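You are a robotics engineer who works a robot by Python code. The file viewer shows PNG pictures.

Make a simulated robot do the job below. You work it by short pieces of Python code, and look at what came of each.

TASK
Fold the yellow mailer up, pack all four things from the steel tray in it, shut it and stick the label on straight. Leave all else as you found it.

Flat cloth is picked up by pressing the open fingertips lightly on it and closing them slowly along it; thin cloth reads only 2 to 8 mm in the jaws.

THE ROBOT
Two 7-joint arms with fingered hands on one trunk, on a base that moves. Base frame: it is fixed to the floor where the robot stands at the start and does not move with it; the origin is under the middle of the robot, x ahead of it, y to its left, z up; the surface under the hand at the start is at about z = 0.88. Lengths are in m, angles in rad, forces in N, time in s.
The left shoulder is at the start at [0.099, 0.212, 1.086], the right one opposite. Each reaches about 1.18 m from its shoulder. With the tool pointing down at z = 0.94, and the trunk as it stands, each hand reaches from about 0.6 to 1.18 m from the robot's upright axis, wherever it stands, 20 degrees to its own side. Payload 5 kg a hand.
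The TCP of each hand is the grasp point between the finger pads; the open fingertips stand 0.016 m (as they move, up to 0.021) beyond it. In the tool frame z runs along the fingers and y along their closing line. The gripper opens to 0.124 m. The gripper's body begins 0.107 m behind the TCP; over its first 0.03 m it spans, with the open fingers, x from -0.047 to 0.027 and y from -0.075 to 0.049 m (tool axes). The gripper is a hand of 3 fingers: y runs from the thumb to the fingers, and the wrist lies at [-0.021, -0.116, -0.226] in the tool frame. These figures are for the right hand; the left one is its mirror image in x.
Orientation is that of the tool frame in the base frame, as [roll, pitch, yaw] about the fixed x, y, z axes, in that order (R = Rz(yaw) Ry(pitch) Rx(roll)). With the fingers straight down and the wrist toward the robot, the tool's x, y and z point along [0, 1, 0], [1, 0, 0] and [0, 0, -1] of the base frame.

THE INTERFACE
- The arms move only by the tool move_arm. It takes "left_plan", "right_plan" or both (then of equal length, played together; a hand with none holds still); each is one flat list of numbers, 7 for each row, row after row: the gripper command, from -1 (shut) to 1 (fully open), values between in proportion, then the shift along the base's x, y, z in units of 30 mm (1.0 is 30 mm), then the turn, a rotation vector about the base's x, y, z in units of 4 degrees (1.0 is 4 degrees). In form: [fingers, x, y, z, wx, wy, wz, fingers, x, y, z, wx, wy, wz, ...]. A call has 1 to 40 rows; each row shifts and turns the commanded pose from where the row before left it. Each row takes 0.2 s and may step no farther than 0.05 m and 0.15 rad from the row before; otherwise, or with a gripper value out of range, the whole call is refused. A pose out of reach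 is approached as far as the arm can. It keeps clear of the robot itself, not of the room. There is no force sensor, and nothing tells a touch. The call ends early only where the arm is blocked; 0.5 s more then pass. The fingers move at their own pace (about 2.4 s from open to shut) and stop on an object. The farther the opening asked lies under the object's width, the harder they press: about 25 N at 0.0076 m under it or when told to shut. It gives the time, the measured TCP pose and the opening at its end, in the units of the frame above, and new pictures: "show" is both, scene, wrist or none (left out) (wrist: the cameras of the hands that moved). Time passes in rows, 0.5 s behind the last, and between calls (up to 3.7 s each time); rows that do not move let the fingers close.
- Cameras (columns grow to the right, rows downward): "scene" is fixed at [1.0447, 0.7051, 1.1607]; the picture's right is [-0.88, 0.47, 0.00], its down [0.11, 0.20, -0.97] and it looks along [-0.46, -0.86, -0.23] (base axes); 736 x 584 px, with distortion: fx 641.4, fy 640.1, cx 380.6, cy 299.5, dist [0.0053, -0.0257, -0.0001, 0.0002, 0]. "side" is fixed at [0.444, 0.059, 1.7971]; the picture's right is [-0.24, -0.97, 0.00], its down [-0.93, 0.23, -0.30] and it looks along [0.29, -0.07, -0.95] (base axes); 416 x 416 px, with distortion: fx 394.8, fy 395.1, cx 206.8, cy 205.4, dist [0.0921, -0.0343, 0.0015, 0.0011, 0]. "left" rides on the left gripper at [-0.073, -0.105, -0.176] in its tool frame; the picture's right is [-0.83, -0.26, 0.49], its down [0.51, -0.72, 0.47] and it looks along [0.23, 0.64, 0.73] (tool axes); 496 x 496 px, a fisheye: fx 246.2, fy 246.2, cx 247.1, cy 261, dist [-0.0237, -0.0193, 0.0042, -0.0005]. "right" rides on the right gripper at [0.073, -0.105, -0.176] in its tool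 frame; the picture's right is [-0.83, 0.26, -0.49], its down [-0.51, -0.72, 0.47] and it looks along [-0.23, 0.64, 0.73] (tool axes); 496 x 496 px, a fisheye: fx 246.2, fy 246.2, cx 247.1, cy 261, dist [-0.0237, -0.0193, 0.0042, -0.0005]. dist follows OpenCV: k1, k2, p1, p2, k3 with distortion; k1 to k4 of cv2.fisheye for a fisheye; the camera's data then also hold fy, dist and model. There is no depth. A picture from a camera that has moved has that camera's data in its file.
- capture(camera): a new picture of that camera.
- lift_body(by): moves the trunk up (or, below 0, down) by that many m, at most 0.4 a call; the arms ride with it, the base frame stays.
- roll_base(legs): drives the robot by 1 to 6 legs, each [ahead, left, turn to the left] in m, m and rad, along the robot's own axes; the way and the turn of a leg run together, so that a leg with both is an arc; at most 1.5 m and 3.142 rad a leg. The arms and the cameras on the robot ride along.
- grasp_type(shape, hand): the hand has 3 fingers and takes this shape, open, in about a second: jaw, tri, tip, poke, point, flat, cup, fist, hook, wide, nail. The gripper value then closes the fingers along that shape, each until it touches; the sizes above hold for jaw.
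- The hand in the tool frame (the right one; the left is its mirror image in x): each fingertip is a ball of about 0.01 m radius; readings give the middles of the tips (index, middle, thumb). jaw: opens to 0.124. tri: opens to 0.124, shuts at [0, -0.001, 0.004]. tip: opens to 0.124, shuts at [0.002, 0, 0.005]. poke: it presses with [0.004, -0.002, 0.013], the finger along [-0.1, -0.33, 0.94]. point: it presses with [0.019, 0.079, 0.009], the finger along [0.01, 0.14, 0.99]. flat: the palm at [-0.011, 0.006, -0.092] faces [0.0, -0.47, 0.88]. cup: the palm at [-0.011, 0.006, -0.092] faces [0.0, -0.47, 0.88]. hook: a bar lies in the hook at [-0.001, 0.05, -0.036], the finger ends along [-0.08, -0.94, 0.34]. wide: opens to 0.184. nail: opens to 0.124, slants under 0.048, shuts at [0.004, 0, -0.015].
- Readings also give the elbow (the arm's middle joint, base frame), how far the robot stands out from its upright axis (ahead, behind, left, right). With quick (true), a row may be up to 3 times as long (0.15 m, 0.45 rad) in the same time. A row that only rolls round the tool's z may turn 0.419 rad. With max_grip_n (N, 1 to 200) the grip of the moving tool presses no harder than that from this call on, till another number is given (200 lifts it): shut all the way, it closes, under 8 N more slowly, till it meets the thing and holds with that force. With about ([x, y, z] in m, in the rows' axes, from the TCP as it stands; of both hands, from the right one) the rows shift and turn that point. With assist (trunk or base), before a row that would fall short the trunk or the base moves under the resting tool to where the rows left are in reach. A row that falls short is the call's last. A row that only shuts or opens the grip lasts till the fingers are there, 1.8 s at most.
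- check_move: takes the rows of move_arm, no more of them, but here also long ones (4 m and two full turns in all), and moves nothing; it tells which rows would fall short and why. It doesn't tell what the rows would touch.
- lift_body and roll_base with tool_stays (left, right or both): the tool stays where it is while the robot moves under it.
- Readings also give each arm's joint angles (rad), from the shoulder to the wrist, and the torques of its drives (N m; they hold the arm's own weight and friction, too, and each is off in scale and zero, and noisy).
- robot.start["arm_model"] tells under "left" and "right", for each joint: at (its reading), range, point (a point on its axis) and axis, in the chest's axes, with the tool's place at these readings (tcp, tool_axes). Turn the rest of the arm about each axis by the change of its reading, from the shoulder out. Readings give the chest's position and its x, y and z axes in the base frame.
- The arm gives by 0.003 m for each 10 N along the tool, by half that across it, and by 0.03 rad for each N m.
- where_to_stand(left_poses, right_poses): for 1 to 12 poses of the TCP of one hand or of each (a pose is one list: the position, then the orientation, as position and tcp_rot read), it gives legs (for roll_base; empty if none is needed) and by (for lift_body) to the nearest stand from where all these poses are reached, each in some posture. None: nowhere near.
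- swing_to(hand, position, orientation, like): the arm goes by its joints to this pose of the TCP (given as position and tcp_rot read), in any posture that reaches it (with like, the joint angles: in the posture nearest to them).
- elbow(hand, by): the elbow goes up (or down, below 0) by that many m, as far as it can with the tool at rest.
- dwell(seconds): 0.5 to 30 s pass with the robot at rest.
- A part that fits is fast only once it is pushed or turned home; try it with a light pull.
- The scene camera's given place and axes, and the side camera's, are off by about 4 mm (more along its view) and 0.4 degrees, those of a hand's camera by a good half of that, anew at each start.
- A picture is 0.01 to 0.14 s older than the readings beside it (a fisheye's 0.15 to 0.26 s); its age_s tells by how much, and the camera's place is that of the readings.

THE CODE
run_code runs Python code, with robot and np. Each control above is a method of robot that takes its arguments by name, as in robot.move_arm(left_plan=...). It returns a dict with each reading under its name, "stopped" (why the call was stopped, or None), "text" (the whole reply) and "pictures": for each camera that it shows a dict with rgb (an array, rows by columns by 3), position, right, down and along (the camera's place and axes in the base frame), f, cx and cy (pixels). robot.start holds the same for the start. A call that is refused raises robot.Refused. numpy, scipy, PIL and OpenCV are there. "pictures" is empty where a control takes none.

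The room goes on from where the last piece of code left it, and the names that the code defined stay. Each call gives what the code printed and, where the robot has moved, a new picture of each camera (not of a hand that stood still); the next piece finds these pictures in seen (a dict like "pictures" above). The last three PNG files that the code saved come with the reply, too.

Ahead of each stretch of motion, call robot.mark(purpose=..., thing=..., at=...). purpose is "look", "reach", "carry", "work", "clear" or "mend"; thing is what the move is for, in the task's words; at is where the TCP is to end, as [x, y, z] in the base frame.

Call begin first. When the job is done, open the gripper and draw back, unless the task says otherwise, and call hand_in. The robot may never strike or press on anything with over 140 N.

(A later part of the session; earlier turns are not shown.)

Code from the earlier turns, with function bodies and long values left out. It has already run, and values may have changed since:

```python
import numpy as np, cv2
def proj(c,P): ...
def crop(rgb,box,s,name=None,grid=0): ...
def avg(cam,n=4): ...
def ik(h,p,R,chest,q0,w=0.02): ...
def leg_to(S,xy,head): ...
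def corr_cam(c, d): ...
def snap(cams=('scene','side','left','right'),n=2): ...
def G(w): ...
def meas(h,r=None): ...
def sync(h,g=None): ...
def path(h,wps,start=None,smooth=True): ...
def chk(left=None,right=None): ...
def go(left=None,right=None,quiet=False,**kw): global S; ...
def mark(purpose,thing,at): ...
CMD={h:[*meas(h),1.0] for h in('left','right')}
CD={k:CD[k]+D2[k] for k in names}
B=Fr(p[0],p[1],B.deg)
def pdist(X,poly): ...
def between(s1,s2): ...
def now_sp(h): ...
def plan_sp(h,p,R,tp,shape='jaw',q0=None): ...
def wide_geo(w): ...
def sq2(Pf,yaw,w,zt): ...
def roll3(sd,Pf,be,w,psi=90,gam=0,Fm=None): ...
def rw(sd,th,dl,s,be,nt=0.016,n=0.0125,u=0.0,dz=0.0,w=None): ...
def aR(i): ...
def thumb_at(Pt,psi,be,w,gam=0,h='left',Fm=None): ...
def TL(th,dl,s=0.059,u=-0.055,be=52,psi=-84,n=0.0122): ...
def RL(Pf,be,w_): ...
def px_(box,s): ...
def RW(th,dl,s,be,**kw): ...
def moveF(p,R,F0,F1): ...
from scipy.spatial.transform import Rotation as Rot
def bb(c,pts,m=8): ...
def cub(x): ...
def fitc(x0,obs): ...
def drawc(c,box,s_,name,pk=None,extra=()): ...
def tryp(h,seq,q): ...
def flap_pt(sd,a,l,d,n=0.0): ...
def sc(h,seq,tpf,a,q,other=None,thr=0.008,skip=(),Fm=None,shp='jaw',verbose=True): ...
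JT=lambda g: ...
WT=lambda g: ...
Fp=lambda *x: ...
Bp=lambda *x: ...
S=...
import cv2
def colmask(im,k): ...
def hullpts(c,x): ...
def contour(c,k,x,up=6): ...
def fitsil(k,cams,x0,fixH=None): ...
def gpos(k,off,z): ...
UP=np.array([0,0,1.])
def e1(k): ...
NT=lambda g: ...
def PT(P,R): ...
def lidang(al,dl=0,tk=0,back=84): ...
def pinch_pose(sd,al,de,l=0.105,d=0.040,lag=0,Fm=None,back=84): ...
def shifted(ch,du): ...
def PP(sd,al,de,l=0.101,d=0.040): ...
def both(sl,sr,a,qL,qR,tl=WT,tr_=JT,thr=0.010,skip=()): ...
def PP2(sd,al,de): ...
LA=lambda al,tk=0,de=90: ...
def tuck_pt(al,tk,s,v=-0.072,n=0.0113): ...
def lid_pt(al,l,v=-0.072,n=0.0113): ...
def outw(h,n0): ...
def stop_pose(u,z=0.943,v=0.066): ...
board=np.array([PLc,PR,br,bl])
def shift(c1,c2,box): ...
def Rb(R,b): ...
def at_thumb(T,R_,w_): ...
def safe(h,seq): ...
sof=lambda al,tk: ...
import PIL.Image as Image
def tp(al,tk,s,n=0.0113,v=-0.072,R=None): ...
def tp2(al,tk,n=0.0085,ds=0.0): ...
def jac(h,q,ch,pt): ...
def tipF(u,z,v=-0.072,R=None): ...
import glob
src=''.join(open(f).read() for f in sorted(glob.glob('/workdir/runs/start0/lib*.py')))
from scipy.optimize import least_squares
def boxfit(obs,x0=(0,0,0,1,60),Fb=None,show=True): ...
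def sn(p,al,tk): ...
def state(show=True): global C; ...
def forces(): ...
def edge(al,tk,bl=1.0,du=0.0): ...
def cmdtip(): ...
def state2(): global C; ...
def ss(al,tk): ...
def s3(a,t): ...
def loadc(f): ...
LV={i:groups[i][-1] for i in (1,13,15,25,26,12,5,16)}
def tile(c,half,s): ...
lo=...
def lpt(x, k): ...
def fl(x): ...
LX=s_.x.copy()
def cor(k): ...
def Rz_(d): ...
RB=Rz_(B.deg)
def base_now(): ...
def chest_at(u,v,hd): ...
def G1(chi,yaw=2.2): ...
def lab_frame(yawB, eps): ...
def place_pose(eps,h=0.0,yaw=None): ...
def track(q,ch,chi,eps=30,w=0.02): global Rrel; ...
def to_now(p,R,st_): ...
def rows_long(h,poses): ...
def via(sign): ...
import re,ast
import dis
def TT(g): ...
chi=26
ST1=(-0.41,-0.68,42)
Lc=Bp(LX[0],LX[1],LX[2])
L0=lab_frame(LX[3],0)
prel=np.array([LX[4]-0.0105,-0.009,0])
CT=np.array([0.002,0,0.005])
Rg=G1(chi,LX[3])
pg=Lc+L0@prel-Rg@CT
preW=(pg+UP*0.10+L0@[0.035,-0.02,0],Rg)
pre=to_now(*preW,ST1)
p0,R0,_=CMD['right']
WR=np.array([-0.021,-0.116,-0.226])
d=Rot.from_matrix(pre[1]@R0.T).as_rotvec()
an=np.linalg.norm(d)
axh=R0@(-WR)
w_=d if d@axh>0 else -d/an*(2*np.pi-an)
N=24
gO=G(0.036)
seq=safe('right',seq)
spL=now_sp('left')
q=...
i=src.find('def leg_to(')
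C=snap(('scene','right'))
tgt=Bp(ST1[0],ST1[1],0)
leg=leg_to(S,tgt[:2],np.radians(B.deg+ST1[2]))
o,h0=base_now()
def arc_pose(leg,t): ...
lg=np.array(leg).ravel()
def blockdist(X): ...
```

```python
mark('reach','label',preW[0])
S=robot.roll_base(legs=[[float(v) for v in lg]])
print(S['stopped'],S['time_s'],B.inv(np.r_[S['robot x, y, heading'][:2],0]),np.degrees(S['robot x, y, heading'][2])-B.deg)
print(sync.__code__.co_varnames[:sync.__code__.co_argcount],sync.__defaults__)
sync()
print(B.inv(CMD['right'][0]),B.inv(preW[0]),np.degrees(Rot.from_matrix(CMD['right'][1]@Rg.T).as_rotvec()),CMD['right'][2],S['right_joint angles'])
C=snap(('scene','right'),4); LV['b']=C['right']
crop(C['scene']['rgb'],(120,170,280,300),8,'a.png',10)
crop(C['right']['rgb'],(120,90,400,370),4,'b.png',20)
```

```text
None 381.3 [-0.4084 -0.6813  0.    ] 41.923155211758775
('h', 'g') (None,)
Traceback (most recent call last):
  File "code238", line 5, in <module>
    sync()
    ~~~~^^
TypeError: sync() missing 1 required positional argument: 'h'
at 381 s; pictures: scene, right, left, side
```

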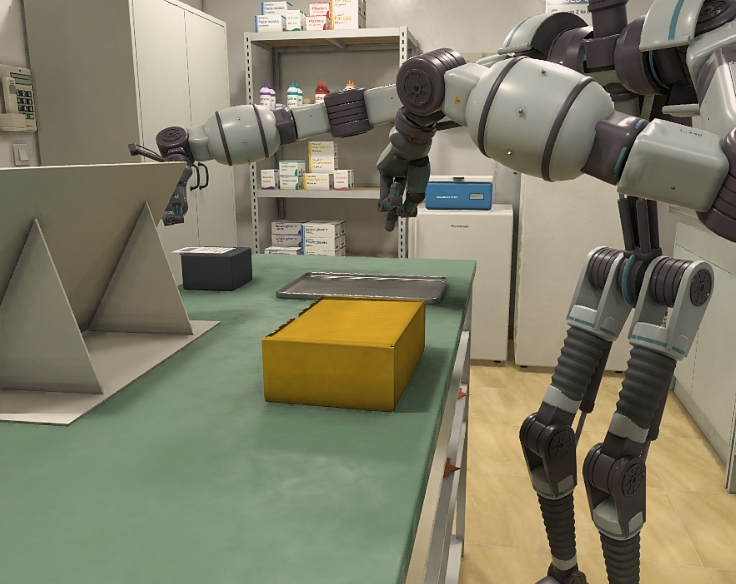

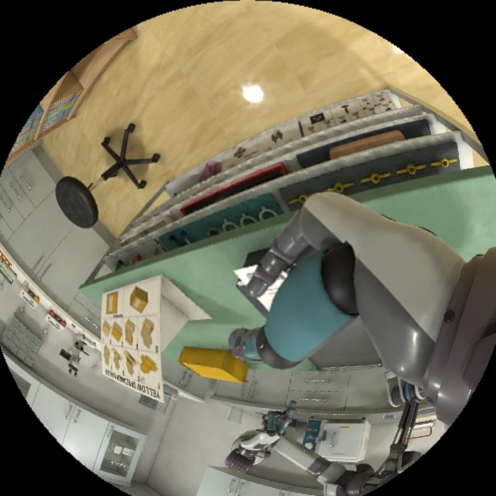

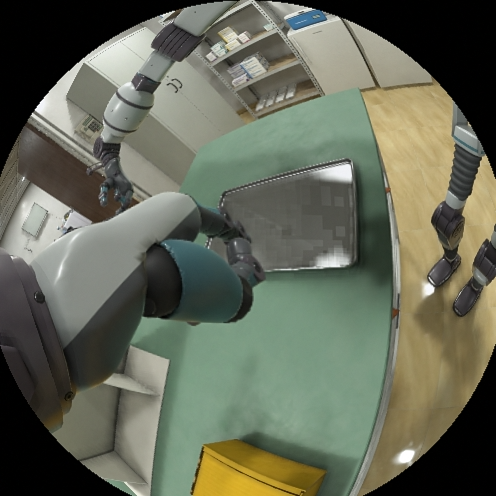

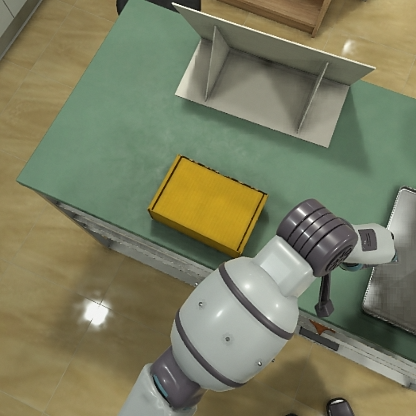

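```python
sync('right'); sync('left')
print(B.inv(CMD['right'][0]),B.inv(preW[0]),np.degrees(Rot.from_matrix(CMD['right'][1]@Rg.T).as_rotvec()),CMD['right'][2],CMD['left'][2],S['right_joint angles'])
C=snap(('scene','right','side'),8); LV['b']=C['right']; CBOX=C
print(B.inv(board))
def sign_view(c,name,res=0.0004):
    b=B.inv(board); top=b[np.argsort(-b[:,2])[:2]]; bot=b[np.argsort(b[:,2])[:2]]
    tl=top[np.argmin(top[:,1])]; tr=top[np.argmax(top[:,1])]; bl=bot[np.argmin(bot[:,1])]
    ex=tr-tl; ey=bl-tl; nx=int(np.linalg.norm(ex)/res); ny=int(np.linalg.norm(ey)/res)
    X,Y=np.meshgrid(np.linspace(-0.05,1.05,nx),np.linspace(-0.08,1.08,ny))
    P=B((tl+X[...,None]*ex+Y[...,None]*ey).reshape(-1,3)); uv=proj(c,P).reshape(ny,nx,2).astype(np.float32)
    Image.fromarray(cv2.remap(c['rgb'],uv[...,0],uv[...,1],cv2.INTER_LANCZOS4)).save(name)
sign_view(C['right'],'a.png')
crop(C['right']['rgb'],(205,225,325,345),9,'b.png',10)
crop(LV['a']['rgb'],(45,110,165,230),9,'c.png',10)
```

```text
[ 0.5477 -0.5441  1.0527] [ 0.5451 -0.5349  1.0528] [ 0.0413  0.2837 -0.4089] -0.4193548387096775 1.0 [1.559, 0.944, -1.457, 0.635, 2.491, -1.51, 1.367]
[[ 0.3093  0.2142  1.1427]
 [ 0.3284 -0.2069  1.1427]
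 [ 0.4774 -0.199   0.882 ]
 [ 0.4551  0.2211  0.882 ]]
at 381 s; pictures: a.png, b.png, c.png
```

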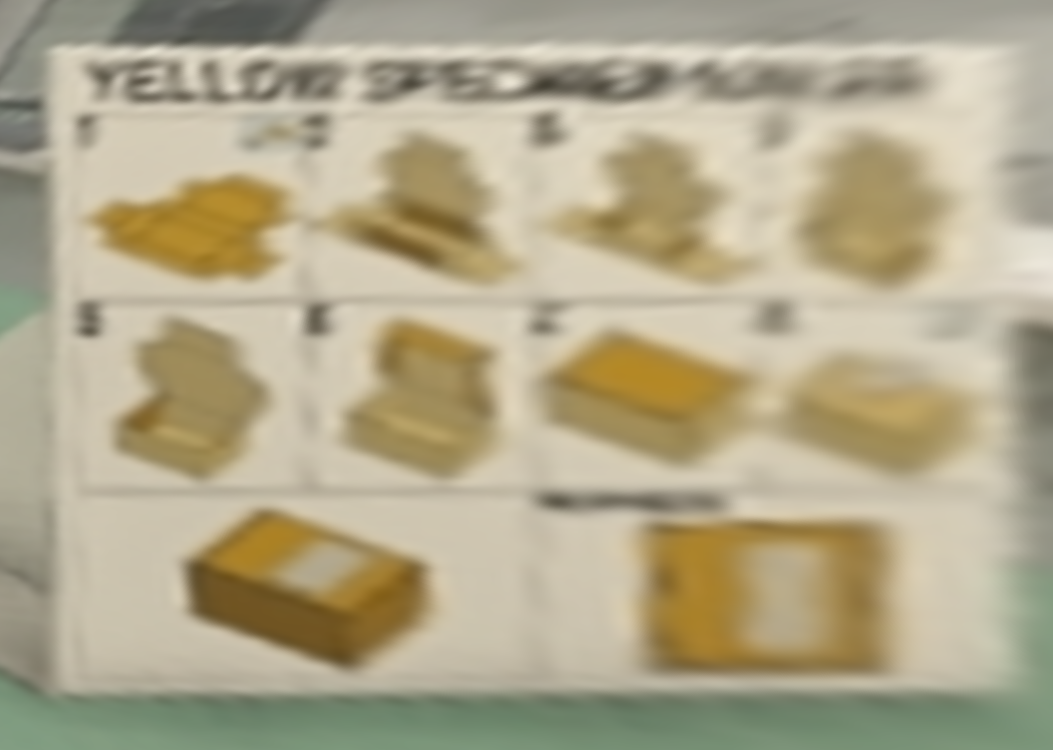

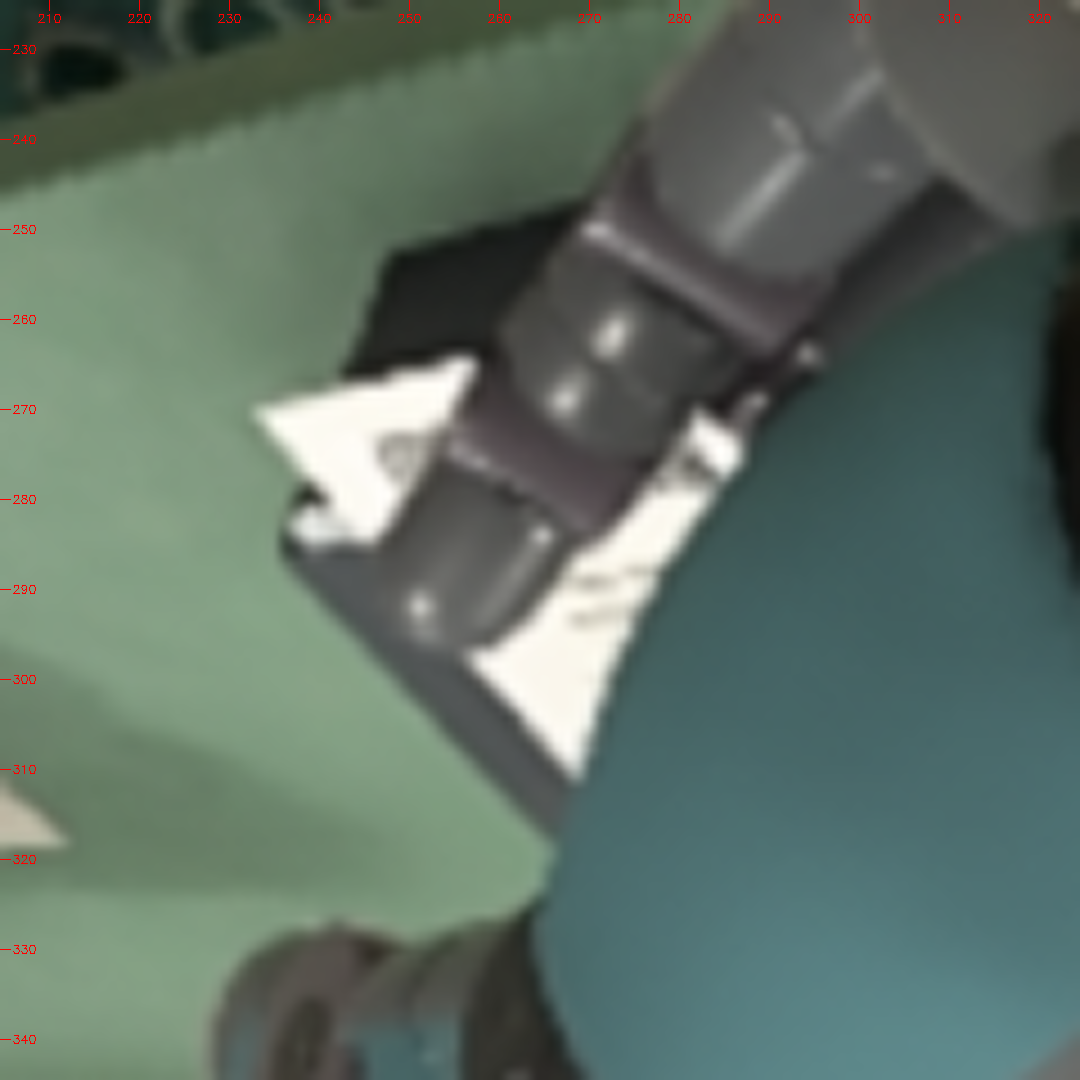

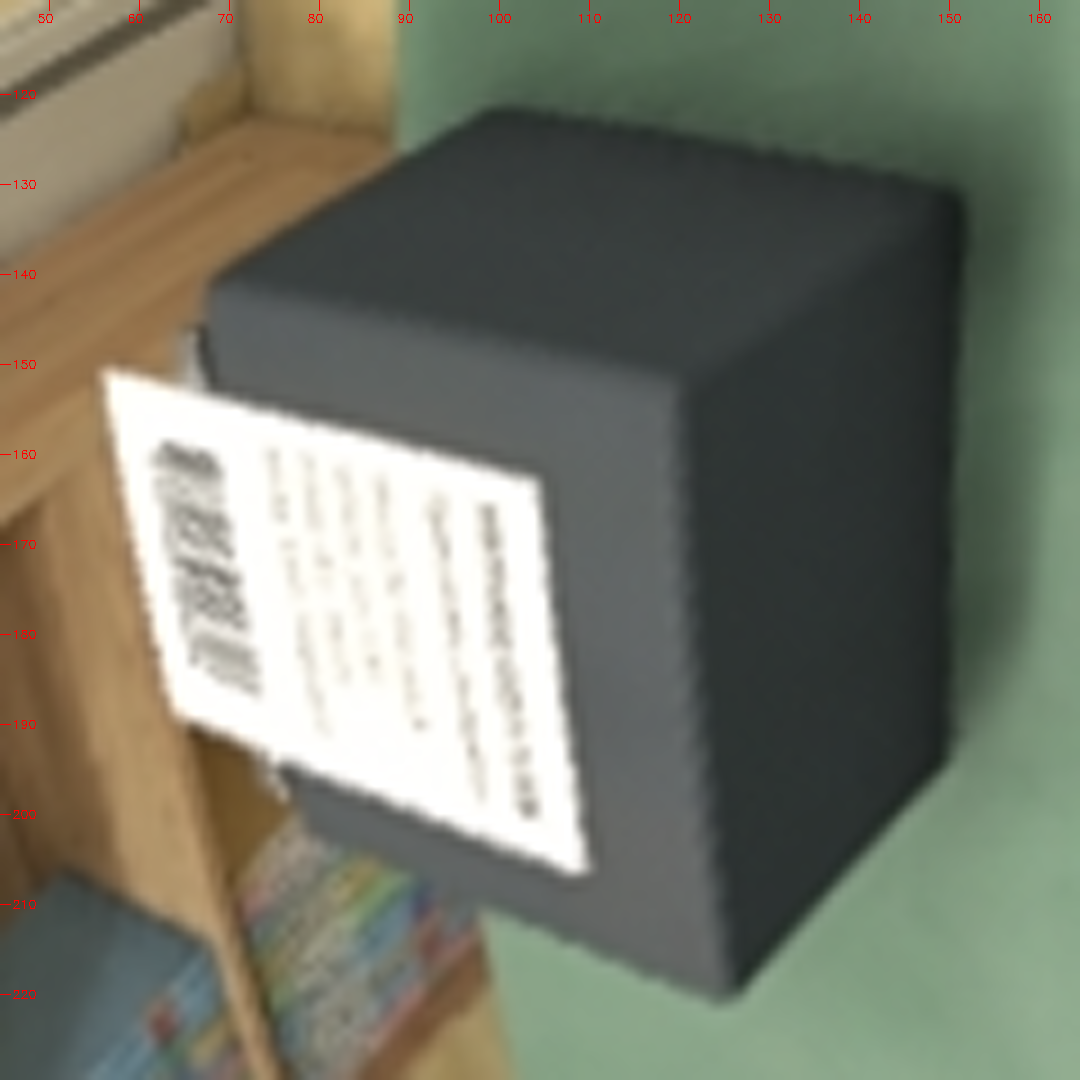

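```python
i=src.find('def snap('); print(src[i:i+700])
cb=LV['b']
tw=CMD['right'][0]+np.array(S['right_fingertips'])@CMD['right'][1].T
print('tips px',proj(cb,tw).round(1),(246*0.01/np.linalg.norm(tw-cb['position'],axis=1)).round(1))
lo['a']=dict(FR=(56,150.3),NR=(104.5,162.7),NL=(110,207),FL=(64,189),tFR=(67.3,141),tNR=(120,152),tNL=(125.5,221.3),bFR=(99.5,121.3),bNR=(151.7,131),bNL=(150,194))
lo['b']=dict(FL=(232.3,270),tFL=(235.3,285.5),bFL=(247.5,252.5))
for k in ('a','b'): print(k,{n:(proj(LV[k],lpt(LX,n))-np.array(p)).round(1).tolist() for n,p in lo[k].items()})
lines=[('b','FL','FR',(257.5,263.8)),('b','FL','NL',(257,297.3)),('b','FL','NL',(268.3,311.3)),('b','tFL','tNL',(266,318.5))]
keys=list(lo)
def seg_res(c,P,Q,uv):
    T_=np.linspace(0,1,60)[:,None]; U_=proj(c,P*(1-T_)+Q*T_); k=min(58,np.argmin(np.linalg.norm(U_-uv,axis=1))); d=U_[k+1]-U_[k]; d/=np.linalg.norm(d); r=uv-U_[k]
    return d[0]*r[1]-d[1]*r[0]
def fl2(x):
    r=[]
    for i,kk in enumerate(keys):
        off=x[11+2*i:13+2*i]
        for k,p in lo[kk].items(): r.append(proj(LV[kk],lpt(x,k))+off-np.array(p))
        r.append(off*(2.0 if kk=='b' else 0.8 if kk=='a' else 0.2))
        if kk=='b': r.append([seg_res(LV[c],lpt(x,a),lpt(x,b),np.array(uv)-off) for c,a,b,uv in lines])
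    return np.concatenate(r)
s_=least_squares(fl2,np.r_[LX,0,0,0,0],x_scale=np.r_[[.001]*3,1,[.001]*6,1,np.ones(2*len(keys))])
print(s_.x[:11].round(4),s_.x[11:].round(1),np.sqrt((s_.fun**2).mean()))
LX2=s_.x.copy()
for k in ('FL','FR','tFL','tFR'): print(k,B.inv(lpt(LX2,k)).round(4))
```

```text
tips px [[255.7 286.3]
 [305.  297.6]
 [240.3 340.1]] [10.5 13.9 12. ]
a {'FR': [-1.9, -4.2], 'NR': [-2.4, -5.1], 'NL': [-2.0, -4.4], 'FL': [-2.0, -4.0], 'tFR': [-1.4, -4.7], 'tNR': [-3.0, -5.4], 'tNL': [-2.2, -4.8], 'bFR': [-1.2, -4.1], 'bNR': [-1.9, -5.2], 'bNL': [-2.0, -4.0]}
b {'FL': [-1.2, -5.3], 'tFL': [-0.7, -4.1], 'bFL': [-0.1, -4.4]}
[ 0.4529 -0.4988  0.9524  2.3431  0.0572  0.0387  0.0829  0.0233  0.0588  0.9502 -0.4139] [ 0.7 -0.9  2.3 -0.4  3.5 -2.4  5.1 -2.7  2.2 -0.3  2.2 -0.4  0.5 -0.1 -1.5  0.8 -0.   0.4] 0.3848086954588735
FL [ 0.5085 -0.4578  0.952 ]
FR [ 0.5117 -0.5351  0.952 ]
tFL [ 0.4738 -0.4391  0.9502]
tFR [ 0.4786 -0.5566  0.9502]
at 381 s; pictures: none, as the robot has not moved
```

```python
LX=LX2.copy()
Lc=Bp(LX[0],LX[1],0.9522); L0=lab_frame(LX[3],0)
prel=np.array([LX[4]-0.0105,-0.009,0]); Rg=G1(chi,LX[3]); pg=Lc+L0@prel-Rg@CT; Rrel=L0.T@Rg
p1=pg+L0@[0.032,-0.012,0]; gO=G(0.030)
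seq=path('right',[(p1,Rg,gO,4)])
q=np.array(S['right_joint angles'])
for p,R,g in seq+[(pg,Rg,gO),(pg,Rg,-1)]:
    sp,q=plan_sp('right',p,R,TT(g),'tip',q); X,nm=sp
    Y=(X[:,:3]-Lc)@L0
    def bx(lo_,hi_): 
        d=np.linalg.norm(np.maximum(0,np.maximum(np.array(lo_)-Y,Y-np.array(hi_))),axis=1)-X[:,3]; k=d.argmin(); return str(nm[k]),round(d[k]*1000,1)
    print(B.inv(p).round(3),q.round(2),'block',bx((-LX[6],-LX[8],-0.08),(LX[7],LX[8],-0.002)),'lip',bx((0,-0.049,-0.004),(LX[7]+0.011,0.049,-0.0005)),'label',bx((-LX[4],-LX[5],-0.0005),(LX[4],LX[5],0.0005)),'low',round((X[:,2]-X[:,3]).min(),3))
r=chk(right=seq+[(pg,Rg,gO)])
mark('reach','label',p1); go(right=seq)
C=snap(('scene','right'),6); LV['c']=C['right']
crop(C['scene']['rgb'],(130,200,270,300),9,'a.png',10)
def lab_over(c,x,box,s,name):
    crop(c['rgb'],box,s,name,10); im=np.array(Image.open(name).convert('RGB'))
    for ks in (('FL','FR','NR','NL'),('tFL','tFR','tNR','tNL'),('tFL','bFL','bFR','tFR')):
        P=[lpt(x,k) for k in ks]; P=np.concatenate([np.linspace(P[i],P[(i+1)%4],12) for i in range(4)])
        U_=(proj(c,P)-np.array(box[:2])+0.5)*s; cv2.polylines(im,[U_.astype(np.int32)],True,(255,0,0),1)
    Image.fromarray(im).save(name)
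lab_over(C['right'],LX,(190,230,350,400),6,'b.png')
```

```text
[ 0.545 -0.541  1.037] [ 1.54  0.93 -1.46  0.62  2.49 -1.5   1.35] block ('idx2', np.float64(76.4)) lip ('idx2', np.float64(66.4)) label ('idx2', np.float64(49.7)) low 0.971
[ 0.54  -0.533  1.002] [ 1.5   0.9  -1.45  0.58  2.51 -1.49  1.31] block ('idx3', np.float64(57.1)) lip ('idx3', np.float64(46.5)) label ('idx3', np.float64(26.1)) low 0.938
[ 0.535 -0.525  0.968] [ 1.46  0.85 -1.45  0.52  2.51 -1.48  1.26] block ('idx3', np.float64(47.1)) lip ('idx3', np.float64(36.4)) label ('idx3', np.float64(14.9)) low 0.904
[ 0.533 -0.522  0.952] [ 1.44  0.83 -1.44  0.48  2.51 -1.48  1.24] block ('idx3', np.float64(44.9)) lip ('idx3', np.float64(38.5)) label ('idx3', np.float64(21.9)) low 0.888
[ 0.501 -0.511  0.952] [ 1.41  0.94 -1.43  0.76  2.51 -1.34  1.32] block ('idx3', np.float64(12.9)) lip ('mid2', np.float64(6.8)) label ('mid2', np.float64(5.8)) low 0.888
[ 0.501 -0.511  0.952] [ 1.41  0.94 -1.43  0.76  2.51 -1.34  1.32] block ('idx3', np.float64(12.9)) lip ('idx3', np.float64(3.2)) label ('idx3', np.float64(-1.0)) low 0.899
check: every row is in reach
right fingertips at the last pose, as now bent (base frame): [[0.774, -0.707, 0.924], [0.749, -0.766, 0.956], [0.772, -0.709, 0.981]]
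t 382.5
right tcp [ 0.5326 -0.5227  0.9512] err mm [-0.5 -0.8 -1. ] rot [0.  0.1 0.1] w 0.0304 tip
   tips [[0.5322, -0.5178, 0.9272], [0.5479, -0.5791, 0.9556], [0.5307, -0.5199, 0.9763]] tool [[0.0021, 0.024, 0.0045], [-0.0133, -0.0044, -0.0569], [-0.0003, -0.0251, 0.0034]]
   q [1.424, 0.824, -1.398, 0.483, 2.482, -1.487, 1.244] tq [43.66, 14.7, 11.19, 1.25, 0.98, -1.0, -0.17]
at 383 s; pictures: scene, right, side, a.png, b.png
```

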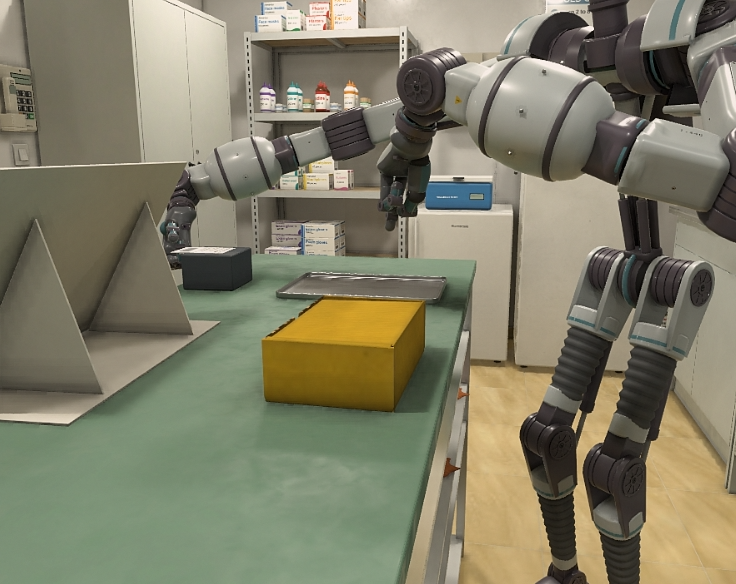

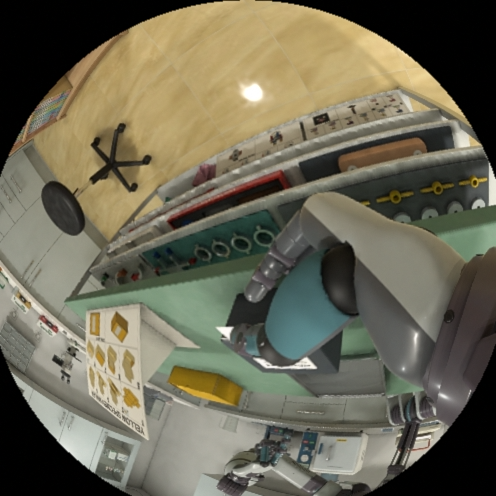

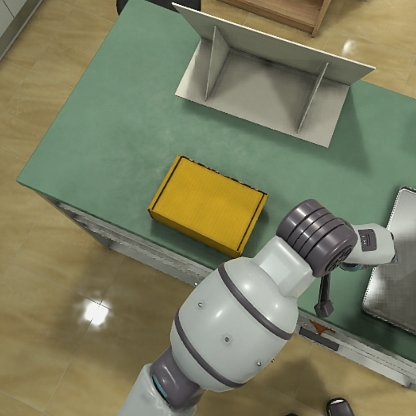

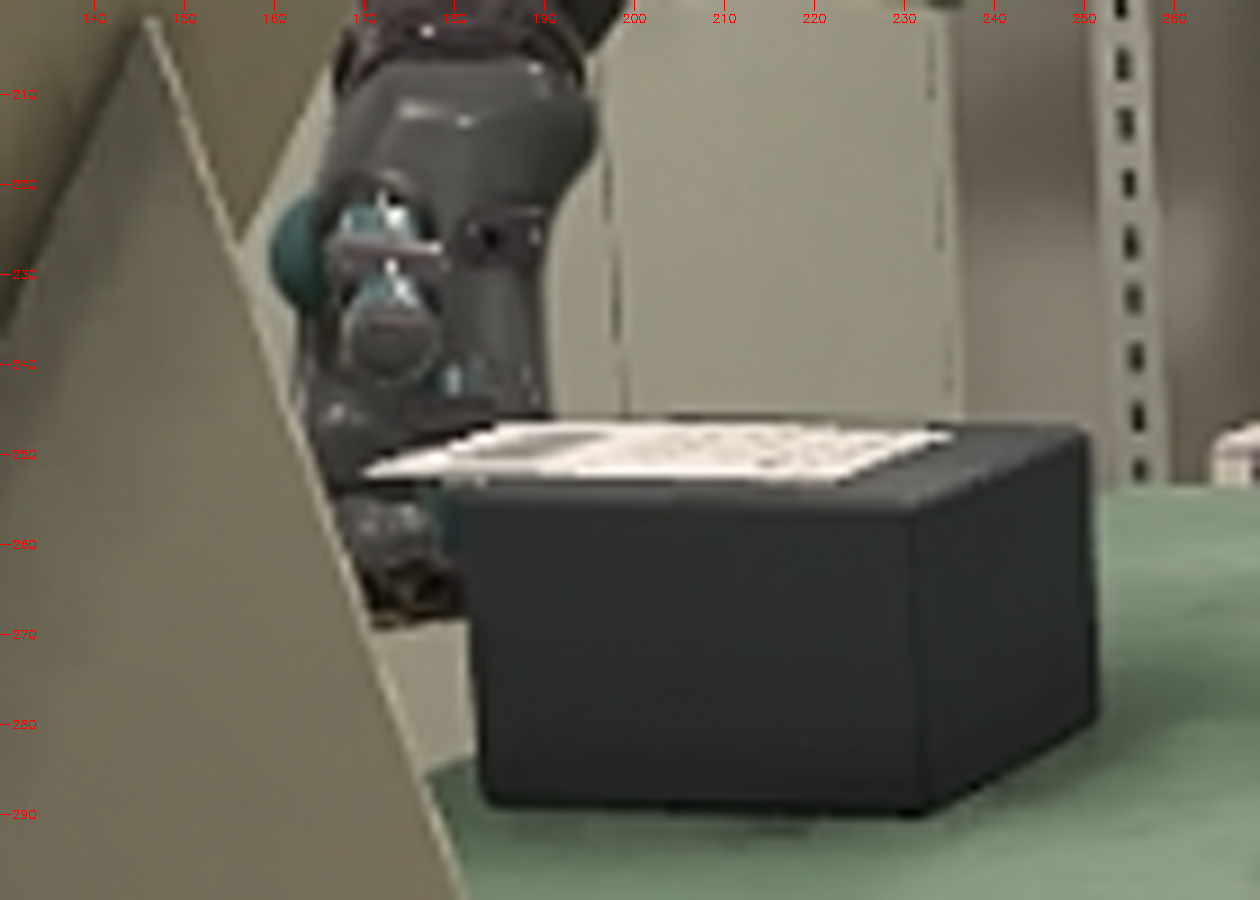

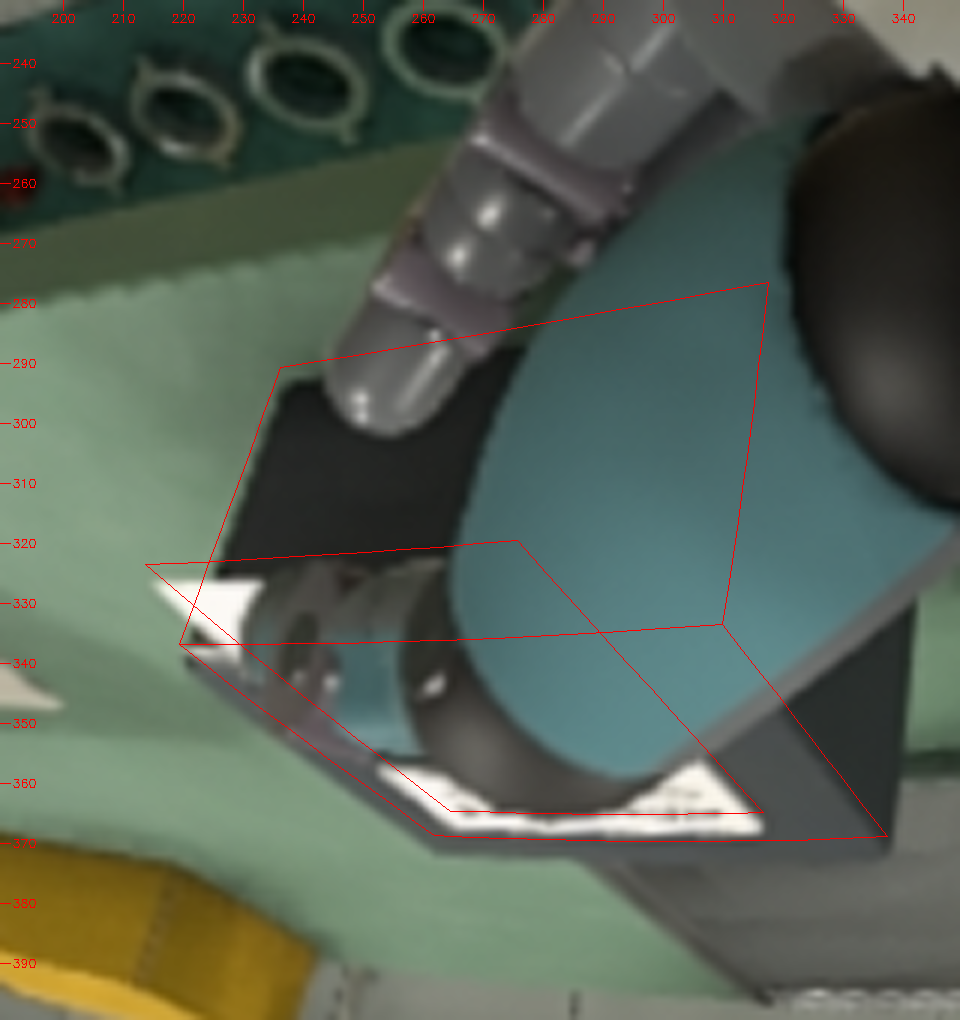

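```python
cc=LV['c']; sC=C['scene']
pm,Rm=meas('right'); tw=pm+np.array(S['right_fingertips'])@Rm.T
print('tips in hand cam',proj(cc,tw).round(1)); print('tips in scene',proj(sC,tw).round(1))
print('label in scene',{k:proj(sC,lpt(LX,k)).round(1) for k in ('FL','FR','NL','NR')})
lo['c']=dict(FL=(214.3,326),NL=(264.3,367.8),NR=(316.8,368),tFL=(220,339.7),tNL=(261.7,371.7),tNR=(337.7,371.7),bFL=(236.3,293.3))
def lab_shift(d): 
    return lambda k: lpt(LX,k)-Lc+Lc@np.eye(3) if False else Bp(LX[0],LX[1],0)+Rz_(d[3])@(lpt(LX,k)-Bp(LX[0],LX[1],0))+RB@d[:3]
def f3(d,views,free=0):
    g=lab_shift(d); r=[]
    for kk in views:
        for k,p in lo[kk].items(): r.append(proj(LV[kk],g(k))+d[4:6]*free-np.array(p))
    r.append(d[4:6]*0.3)
    return np.concatenate(r)
for views,fr in ((['c'],0),(['b','c'],0),(['b','c'],1),(['a','b','c'],1)):
    s_=least_squares(f3,np.zeros(6),args=(views,fr),x_scale=[.001]*3+[1,1,1]); print(views,fr,(s_.x*[1000,1000,1000,1,1,1]).round(1),np.sqrt((s_.fun**2).mean()).round(2))
crop(sC['rgb'],(155,220,205,275),18,'a.png',5)
```

```text
tips in hand cam [[255.5 286.6]
 [307.6 294.2]
 [243.9 333.4]]
tips in scene [[173.8 258.9]
 [179.8 242. ]
 [173.3 236.5]]
label in scene {'FL': array([169.2, 252.2]), 'FR': array([185.5, 246.8]), 'NL': array([221.5, 253. ]), 'NR': array([235.2, 247.5])}
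['c'] 0 [-1.2 -1.1  3.6 -0.6  0.   0. ] 0.36
['b', 'c'] 0 [ 0.5 -2.4  4.3 -0.9  0.   0. ] 0.46
['b', 'c'] 1 [ 0.3 -3.6  3.8 -0.9 -1.   0.2] 0.44
['a', 'b', 'c'] 1 [ 0.6 -1.9  2.7 -0.5 -0.2  0.9] 0.41
at 383 s; pictures: a.png
```

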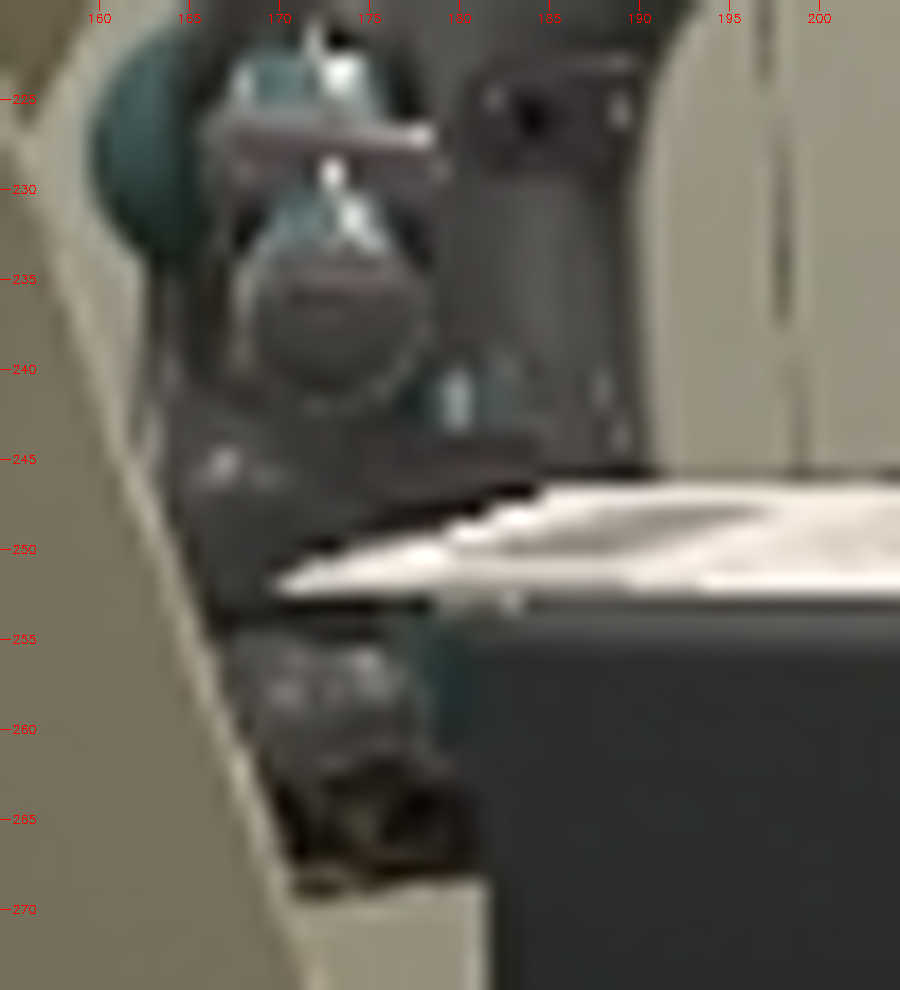

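```python
r=robot.capture(camera='right'); print(r['text'][:700])
cr=r['pictures']['right']
print(Rm.T@(cc['position']-pm), Rm.T@(np.array(cr['position'])-pm), Rm.T@np.array(cr['along']), Rm.T@cc['along'])
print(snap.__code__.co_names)
```

```text
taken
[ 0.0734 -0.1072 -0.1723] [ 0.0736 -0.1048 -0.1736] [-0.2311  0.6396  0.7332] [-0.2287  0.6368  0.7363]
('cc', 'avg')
at 383 s; pictures: none, as the robot has not moved
```

```python
for f in sorted(glob.glob('/workdir/runs/start0/lib*.py')):
    t=open(f).read()
    for n in ast.parse(t).body:
        if isinstance(n,ast.FunctionDef) and n.name in('cc','avg','snap','corr_cam'): print(f); print(ast.get_source_segment(t,n))
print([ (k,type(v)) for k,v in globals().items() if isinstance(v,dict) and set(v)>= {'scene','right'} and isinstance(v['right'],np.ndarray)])
```

```text
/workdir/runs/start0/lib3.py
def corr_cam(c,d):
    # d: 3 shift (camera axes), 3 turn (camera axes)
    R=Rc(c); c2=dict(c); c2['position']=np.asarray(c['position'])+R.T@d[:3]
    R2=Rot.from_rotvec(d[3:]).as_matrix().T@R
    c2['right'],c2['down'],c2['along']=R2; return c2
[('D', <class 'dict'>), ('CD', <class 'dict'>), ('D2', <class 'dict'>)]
at 383 s; pictures: none, as the robot has not moved
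```

```python
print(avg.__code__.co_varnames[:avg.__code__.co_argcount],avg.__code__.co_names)
dis.dis(snap)
c_old=LV['c']
for nm_ in ('D','CD','D2'):
    dd=globals()[nm_]; print(nm_,{k:np.round(v,4) for k,v in dd.items()})
    raw={k:(np.array(v) if isinstance(v,list) else v) for k,v in cr.items()}
    c2=corr_cam(raw,dd['right']); print('  diff',(c2['position']-c_old['position']).round(5),(c2['along']-c_old['along']).round(5))
```

```text
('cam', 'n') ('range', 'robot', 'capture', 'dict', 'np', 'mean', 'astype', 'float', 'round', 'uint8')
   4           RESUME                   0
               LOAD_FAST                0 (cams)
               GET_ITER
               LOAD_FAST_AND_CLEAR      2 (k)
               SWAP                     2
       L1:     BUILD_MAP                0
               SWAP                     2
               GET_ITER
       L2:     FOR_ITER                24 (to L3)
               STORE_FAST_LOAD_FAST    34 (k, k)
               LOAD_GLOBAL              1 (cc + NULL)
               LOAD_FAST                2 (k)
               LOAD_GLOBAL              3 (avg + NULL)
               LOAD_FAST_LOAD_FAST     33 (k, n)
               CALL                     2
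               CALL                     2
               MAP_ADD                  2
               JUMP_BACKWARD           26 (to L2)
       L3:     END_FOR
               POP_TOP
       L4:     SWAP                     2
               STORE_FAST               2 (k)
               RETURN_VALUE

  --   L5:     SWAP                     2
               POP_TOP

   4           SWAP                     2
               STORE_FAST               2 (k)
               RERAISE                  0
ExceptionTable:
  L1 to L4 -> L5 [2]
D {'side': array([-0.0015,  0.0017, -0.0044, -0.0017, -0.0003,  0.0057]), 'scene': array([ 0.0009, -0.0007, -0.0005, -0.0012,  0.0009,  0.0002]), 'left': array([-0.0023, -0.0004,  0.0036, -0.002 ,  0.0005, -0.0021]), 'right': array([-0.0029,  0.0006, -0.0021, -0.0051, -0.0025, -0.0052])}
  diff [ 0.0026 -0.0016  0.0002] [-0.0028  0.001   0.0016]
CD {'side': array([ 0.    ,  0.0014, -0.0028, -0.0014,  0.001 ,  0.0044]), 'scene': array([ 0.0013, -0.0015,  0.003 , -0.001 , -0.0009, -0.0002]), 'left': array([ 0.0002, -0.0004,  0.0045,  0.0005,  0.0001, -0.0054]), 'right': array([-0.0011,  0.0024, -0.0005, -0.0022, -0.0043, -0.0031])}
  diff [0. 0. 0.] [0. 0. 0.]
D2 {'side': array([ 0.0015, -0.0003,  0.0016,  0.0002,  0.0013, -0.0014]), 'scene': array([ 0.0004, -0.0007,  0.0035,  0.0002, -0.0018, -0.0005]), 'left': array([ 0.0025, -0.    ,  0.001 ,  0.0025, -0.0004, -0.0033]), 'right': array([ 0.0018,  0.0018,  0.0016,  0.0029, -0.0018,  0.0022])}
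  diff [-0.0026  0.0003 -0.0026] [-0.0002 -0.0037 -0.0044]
at 383 s; pictures: none, as the robot has not moved
```

```python
def cc(k,c): return corr_cam(c,CD[k])
dl=RB@np.array([-0.0003,-0.0018,0.0028]); Lc=Lc+dl; L0=lab_frame(1.9,0); Rg=G1(chi,1.9); pg=Lc+L0@prel-Rg@CT; Rrel=L0.T@Rg
print(B.inv(pg))
seq=path('right',[(pg,Rg,gO,3)])
mark('reach','label',pg); go(right=seq)
C=snap(('scene','right'),4); LV['d']=C['right']
LXc=LX.copy(); LXc[:3]=B.inv(Lc); LXc[3]=1.9; LXc[9]+=0.003
lab_over(C['right'],LXc,(170,230,370,400),6,'b.png')
crop(C['scene']['rgb'],(160,215,225,280),15,'a.png',5)
```

```text
[ 0.5002 -0.5134  0.955 ]
t 383.8
right tcp [ 0.4992 -0.5121  0.9545] err mm [-1.   1.3 -0.5] rot [-0.1  0.  -0.1] w 0.0308 tip
   tips [[0.4989, -0.5072, 0.9305], [0.514, -0.5687, 0.959], [0.4978, -0.5087, 0.9801]] tool [[0.0021, 0.024, 0.0045], [-0.0133, -0.0044, -0.0569], [0.0004, -0.0256, 0.0036]]
   q [1.384, 0.953, -1.382, 0.785, 2.477, -1.339, 1.347] tq [40.76, 16.21, 15.16, 2.53, 1.34, -0.94, -0.28]
at 384 s; pictures: scene, right, side, b.png, a.png
```

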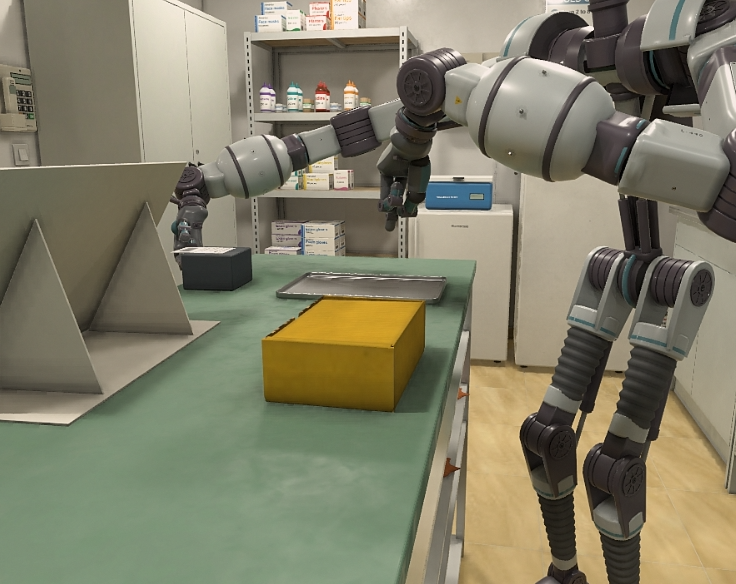

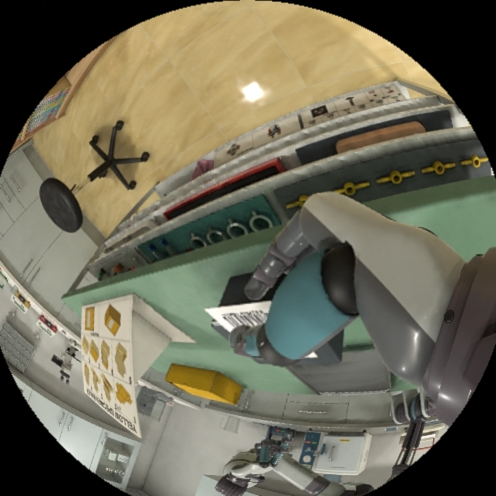

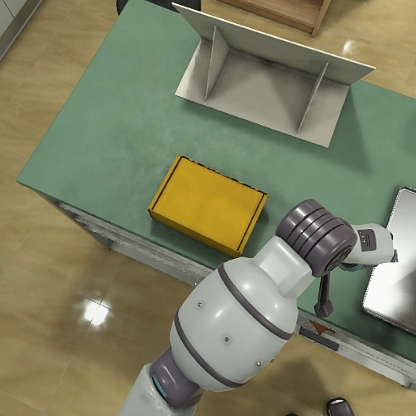

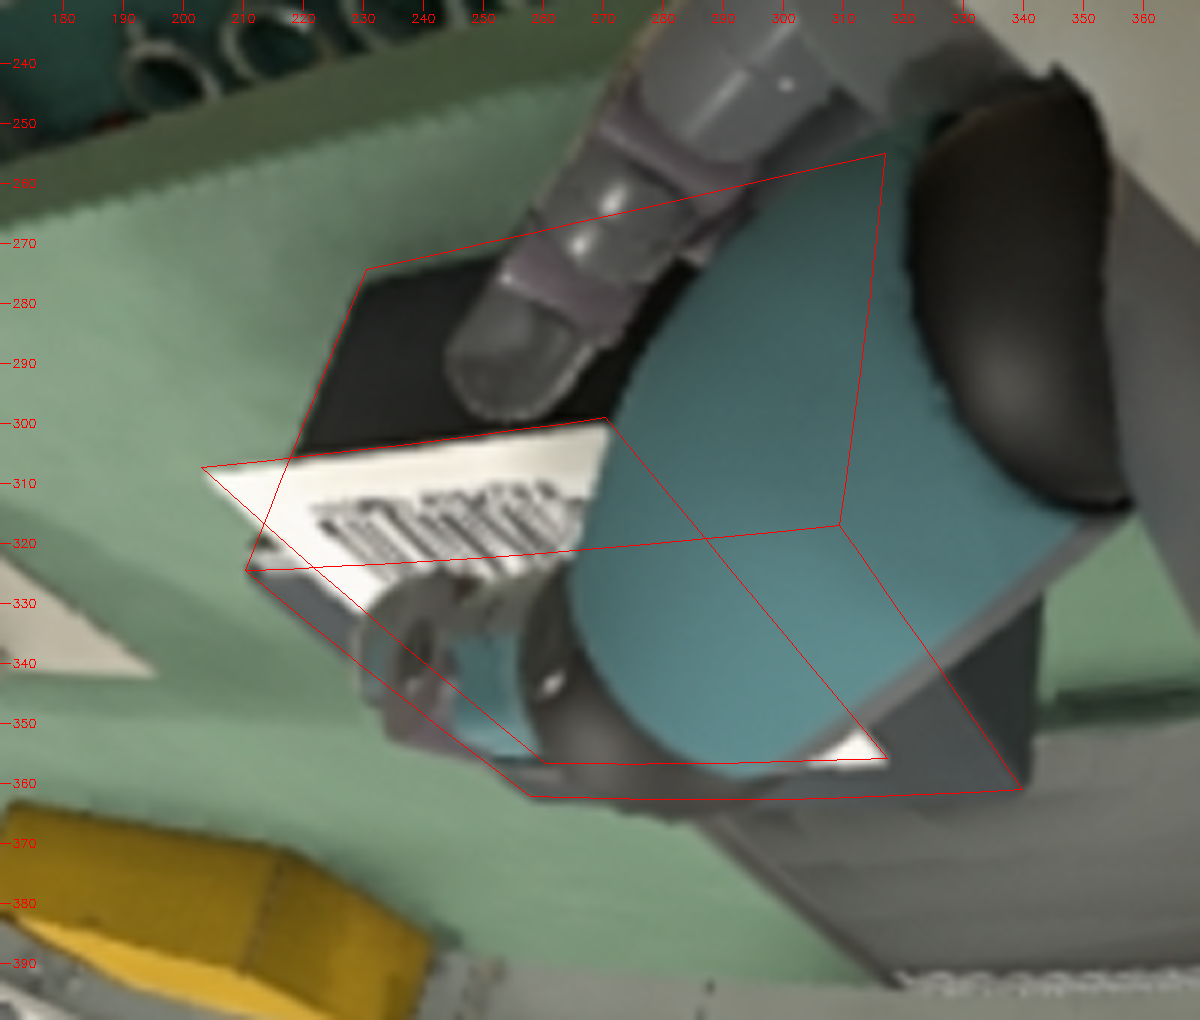

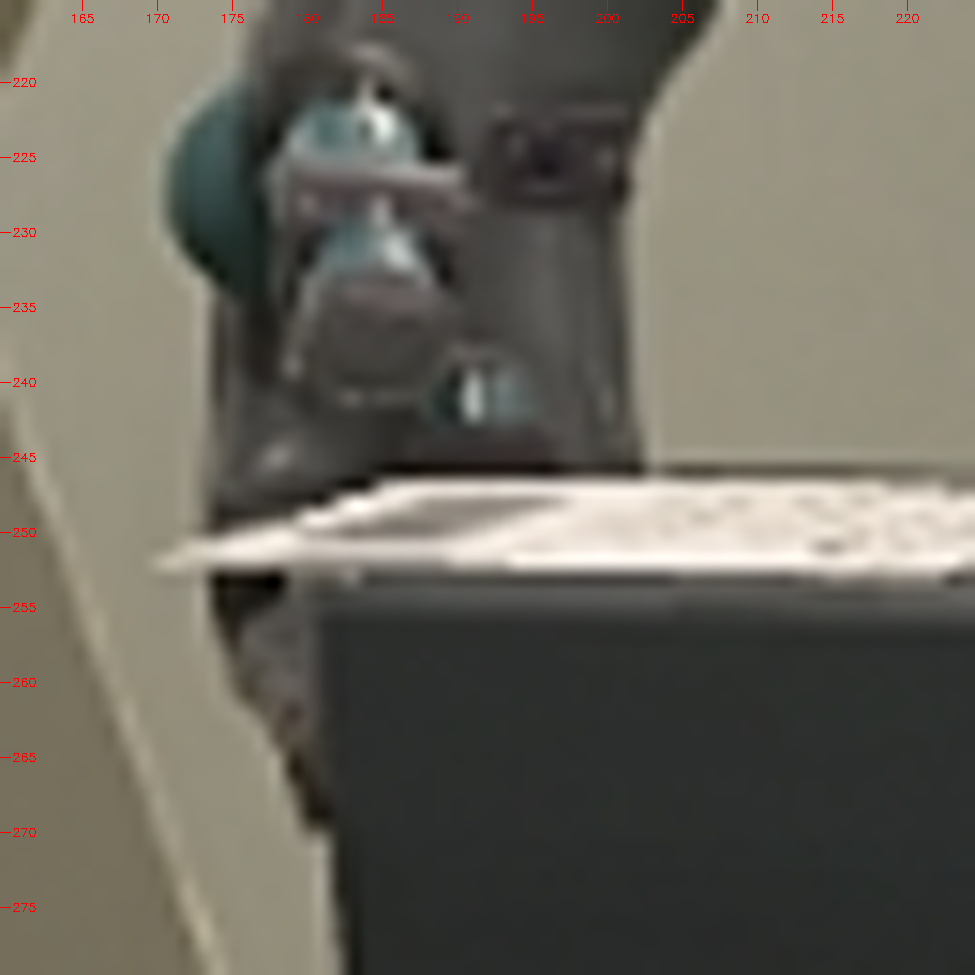

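```python
pg=pg-UP*0.001
mark('reach','label',pg)
go(right=[(pg,Rg,G(0.014)),(pg,Rg,G(0.002)),(pg,Rg,-1),(pg,Rg,-1)],max_grip_n=12)
C=snap(('scene','right'),4); LV['e']=C['right']
lab_over(C['right'],LXc,(170,230,370,400),6,'b.png')
crop(C['scene']['rgb'],(160,215,260,295),11,'a.png',5)
```

```text
t 386.2
right tcp [ 0.4988 -0.513   0.9549] err mm [-1.4  0.4  0.9] rot [-0.3  0.1  0. ] w 0.0005 tip
   tips [[0.5004, -0.5068, 0.9486], [0.5188, -0.578, 0.959], [0.4971, -0.5103, 0.9641]] tool [[0.0043, 0.0063, 0.0047], [-0.0128, -0.0038, -0.0669], [-0.0003, -0.0092, 0.0031]]
   q [1.384, 0.951, -1.381, 0.782, 2.477, -1.34, 1.346] tq [40.58, 17.86, 15.03, 0.36, 0.65, -0.38, -0.15]
at 386 s; pictures: scene, right, side, b.png, a.png
```

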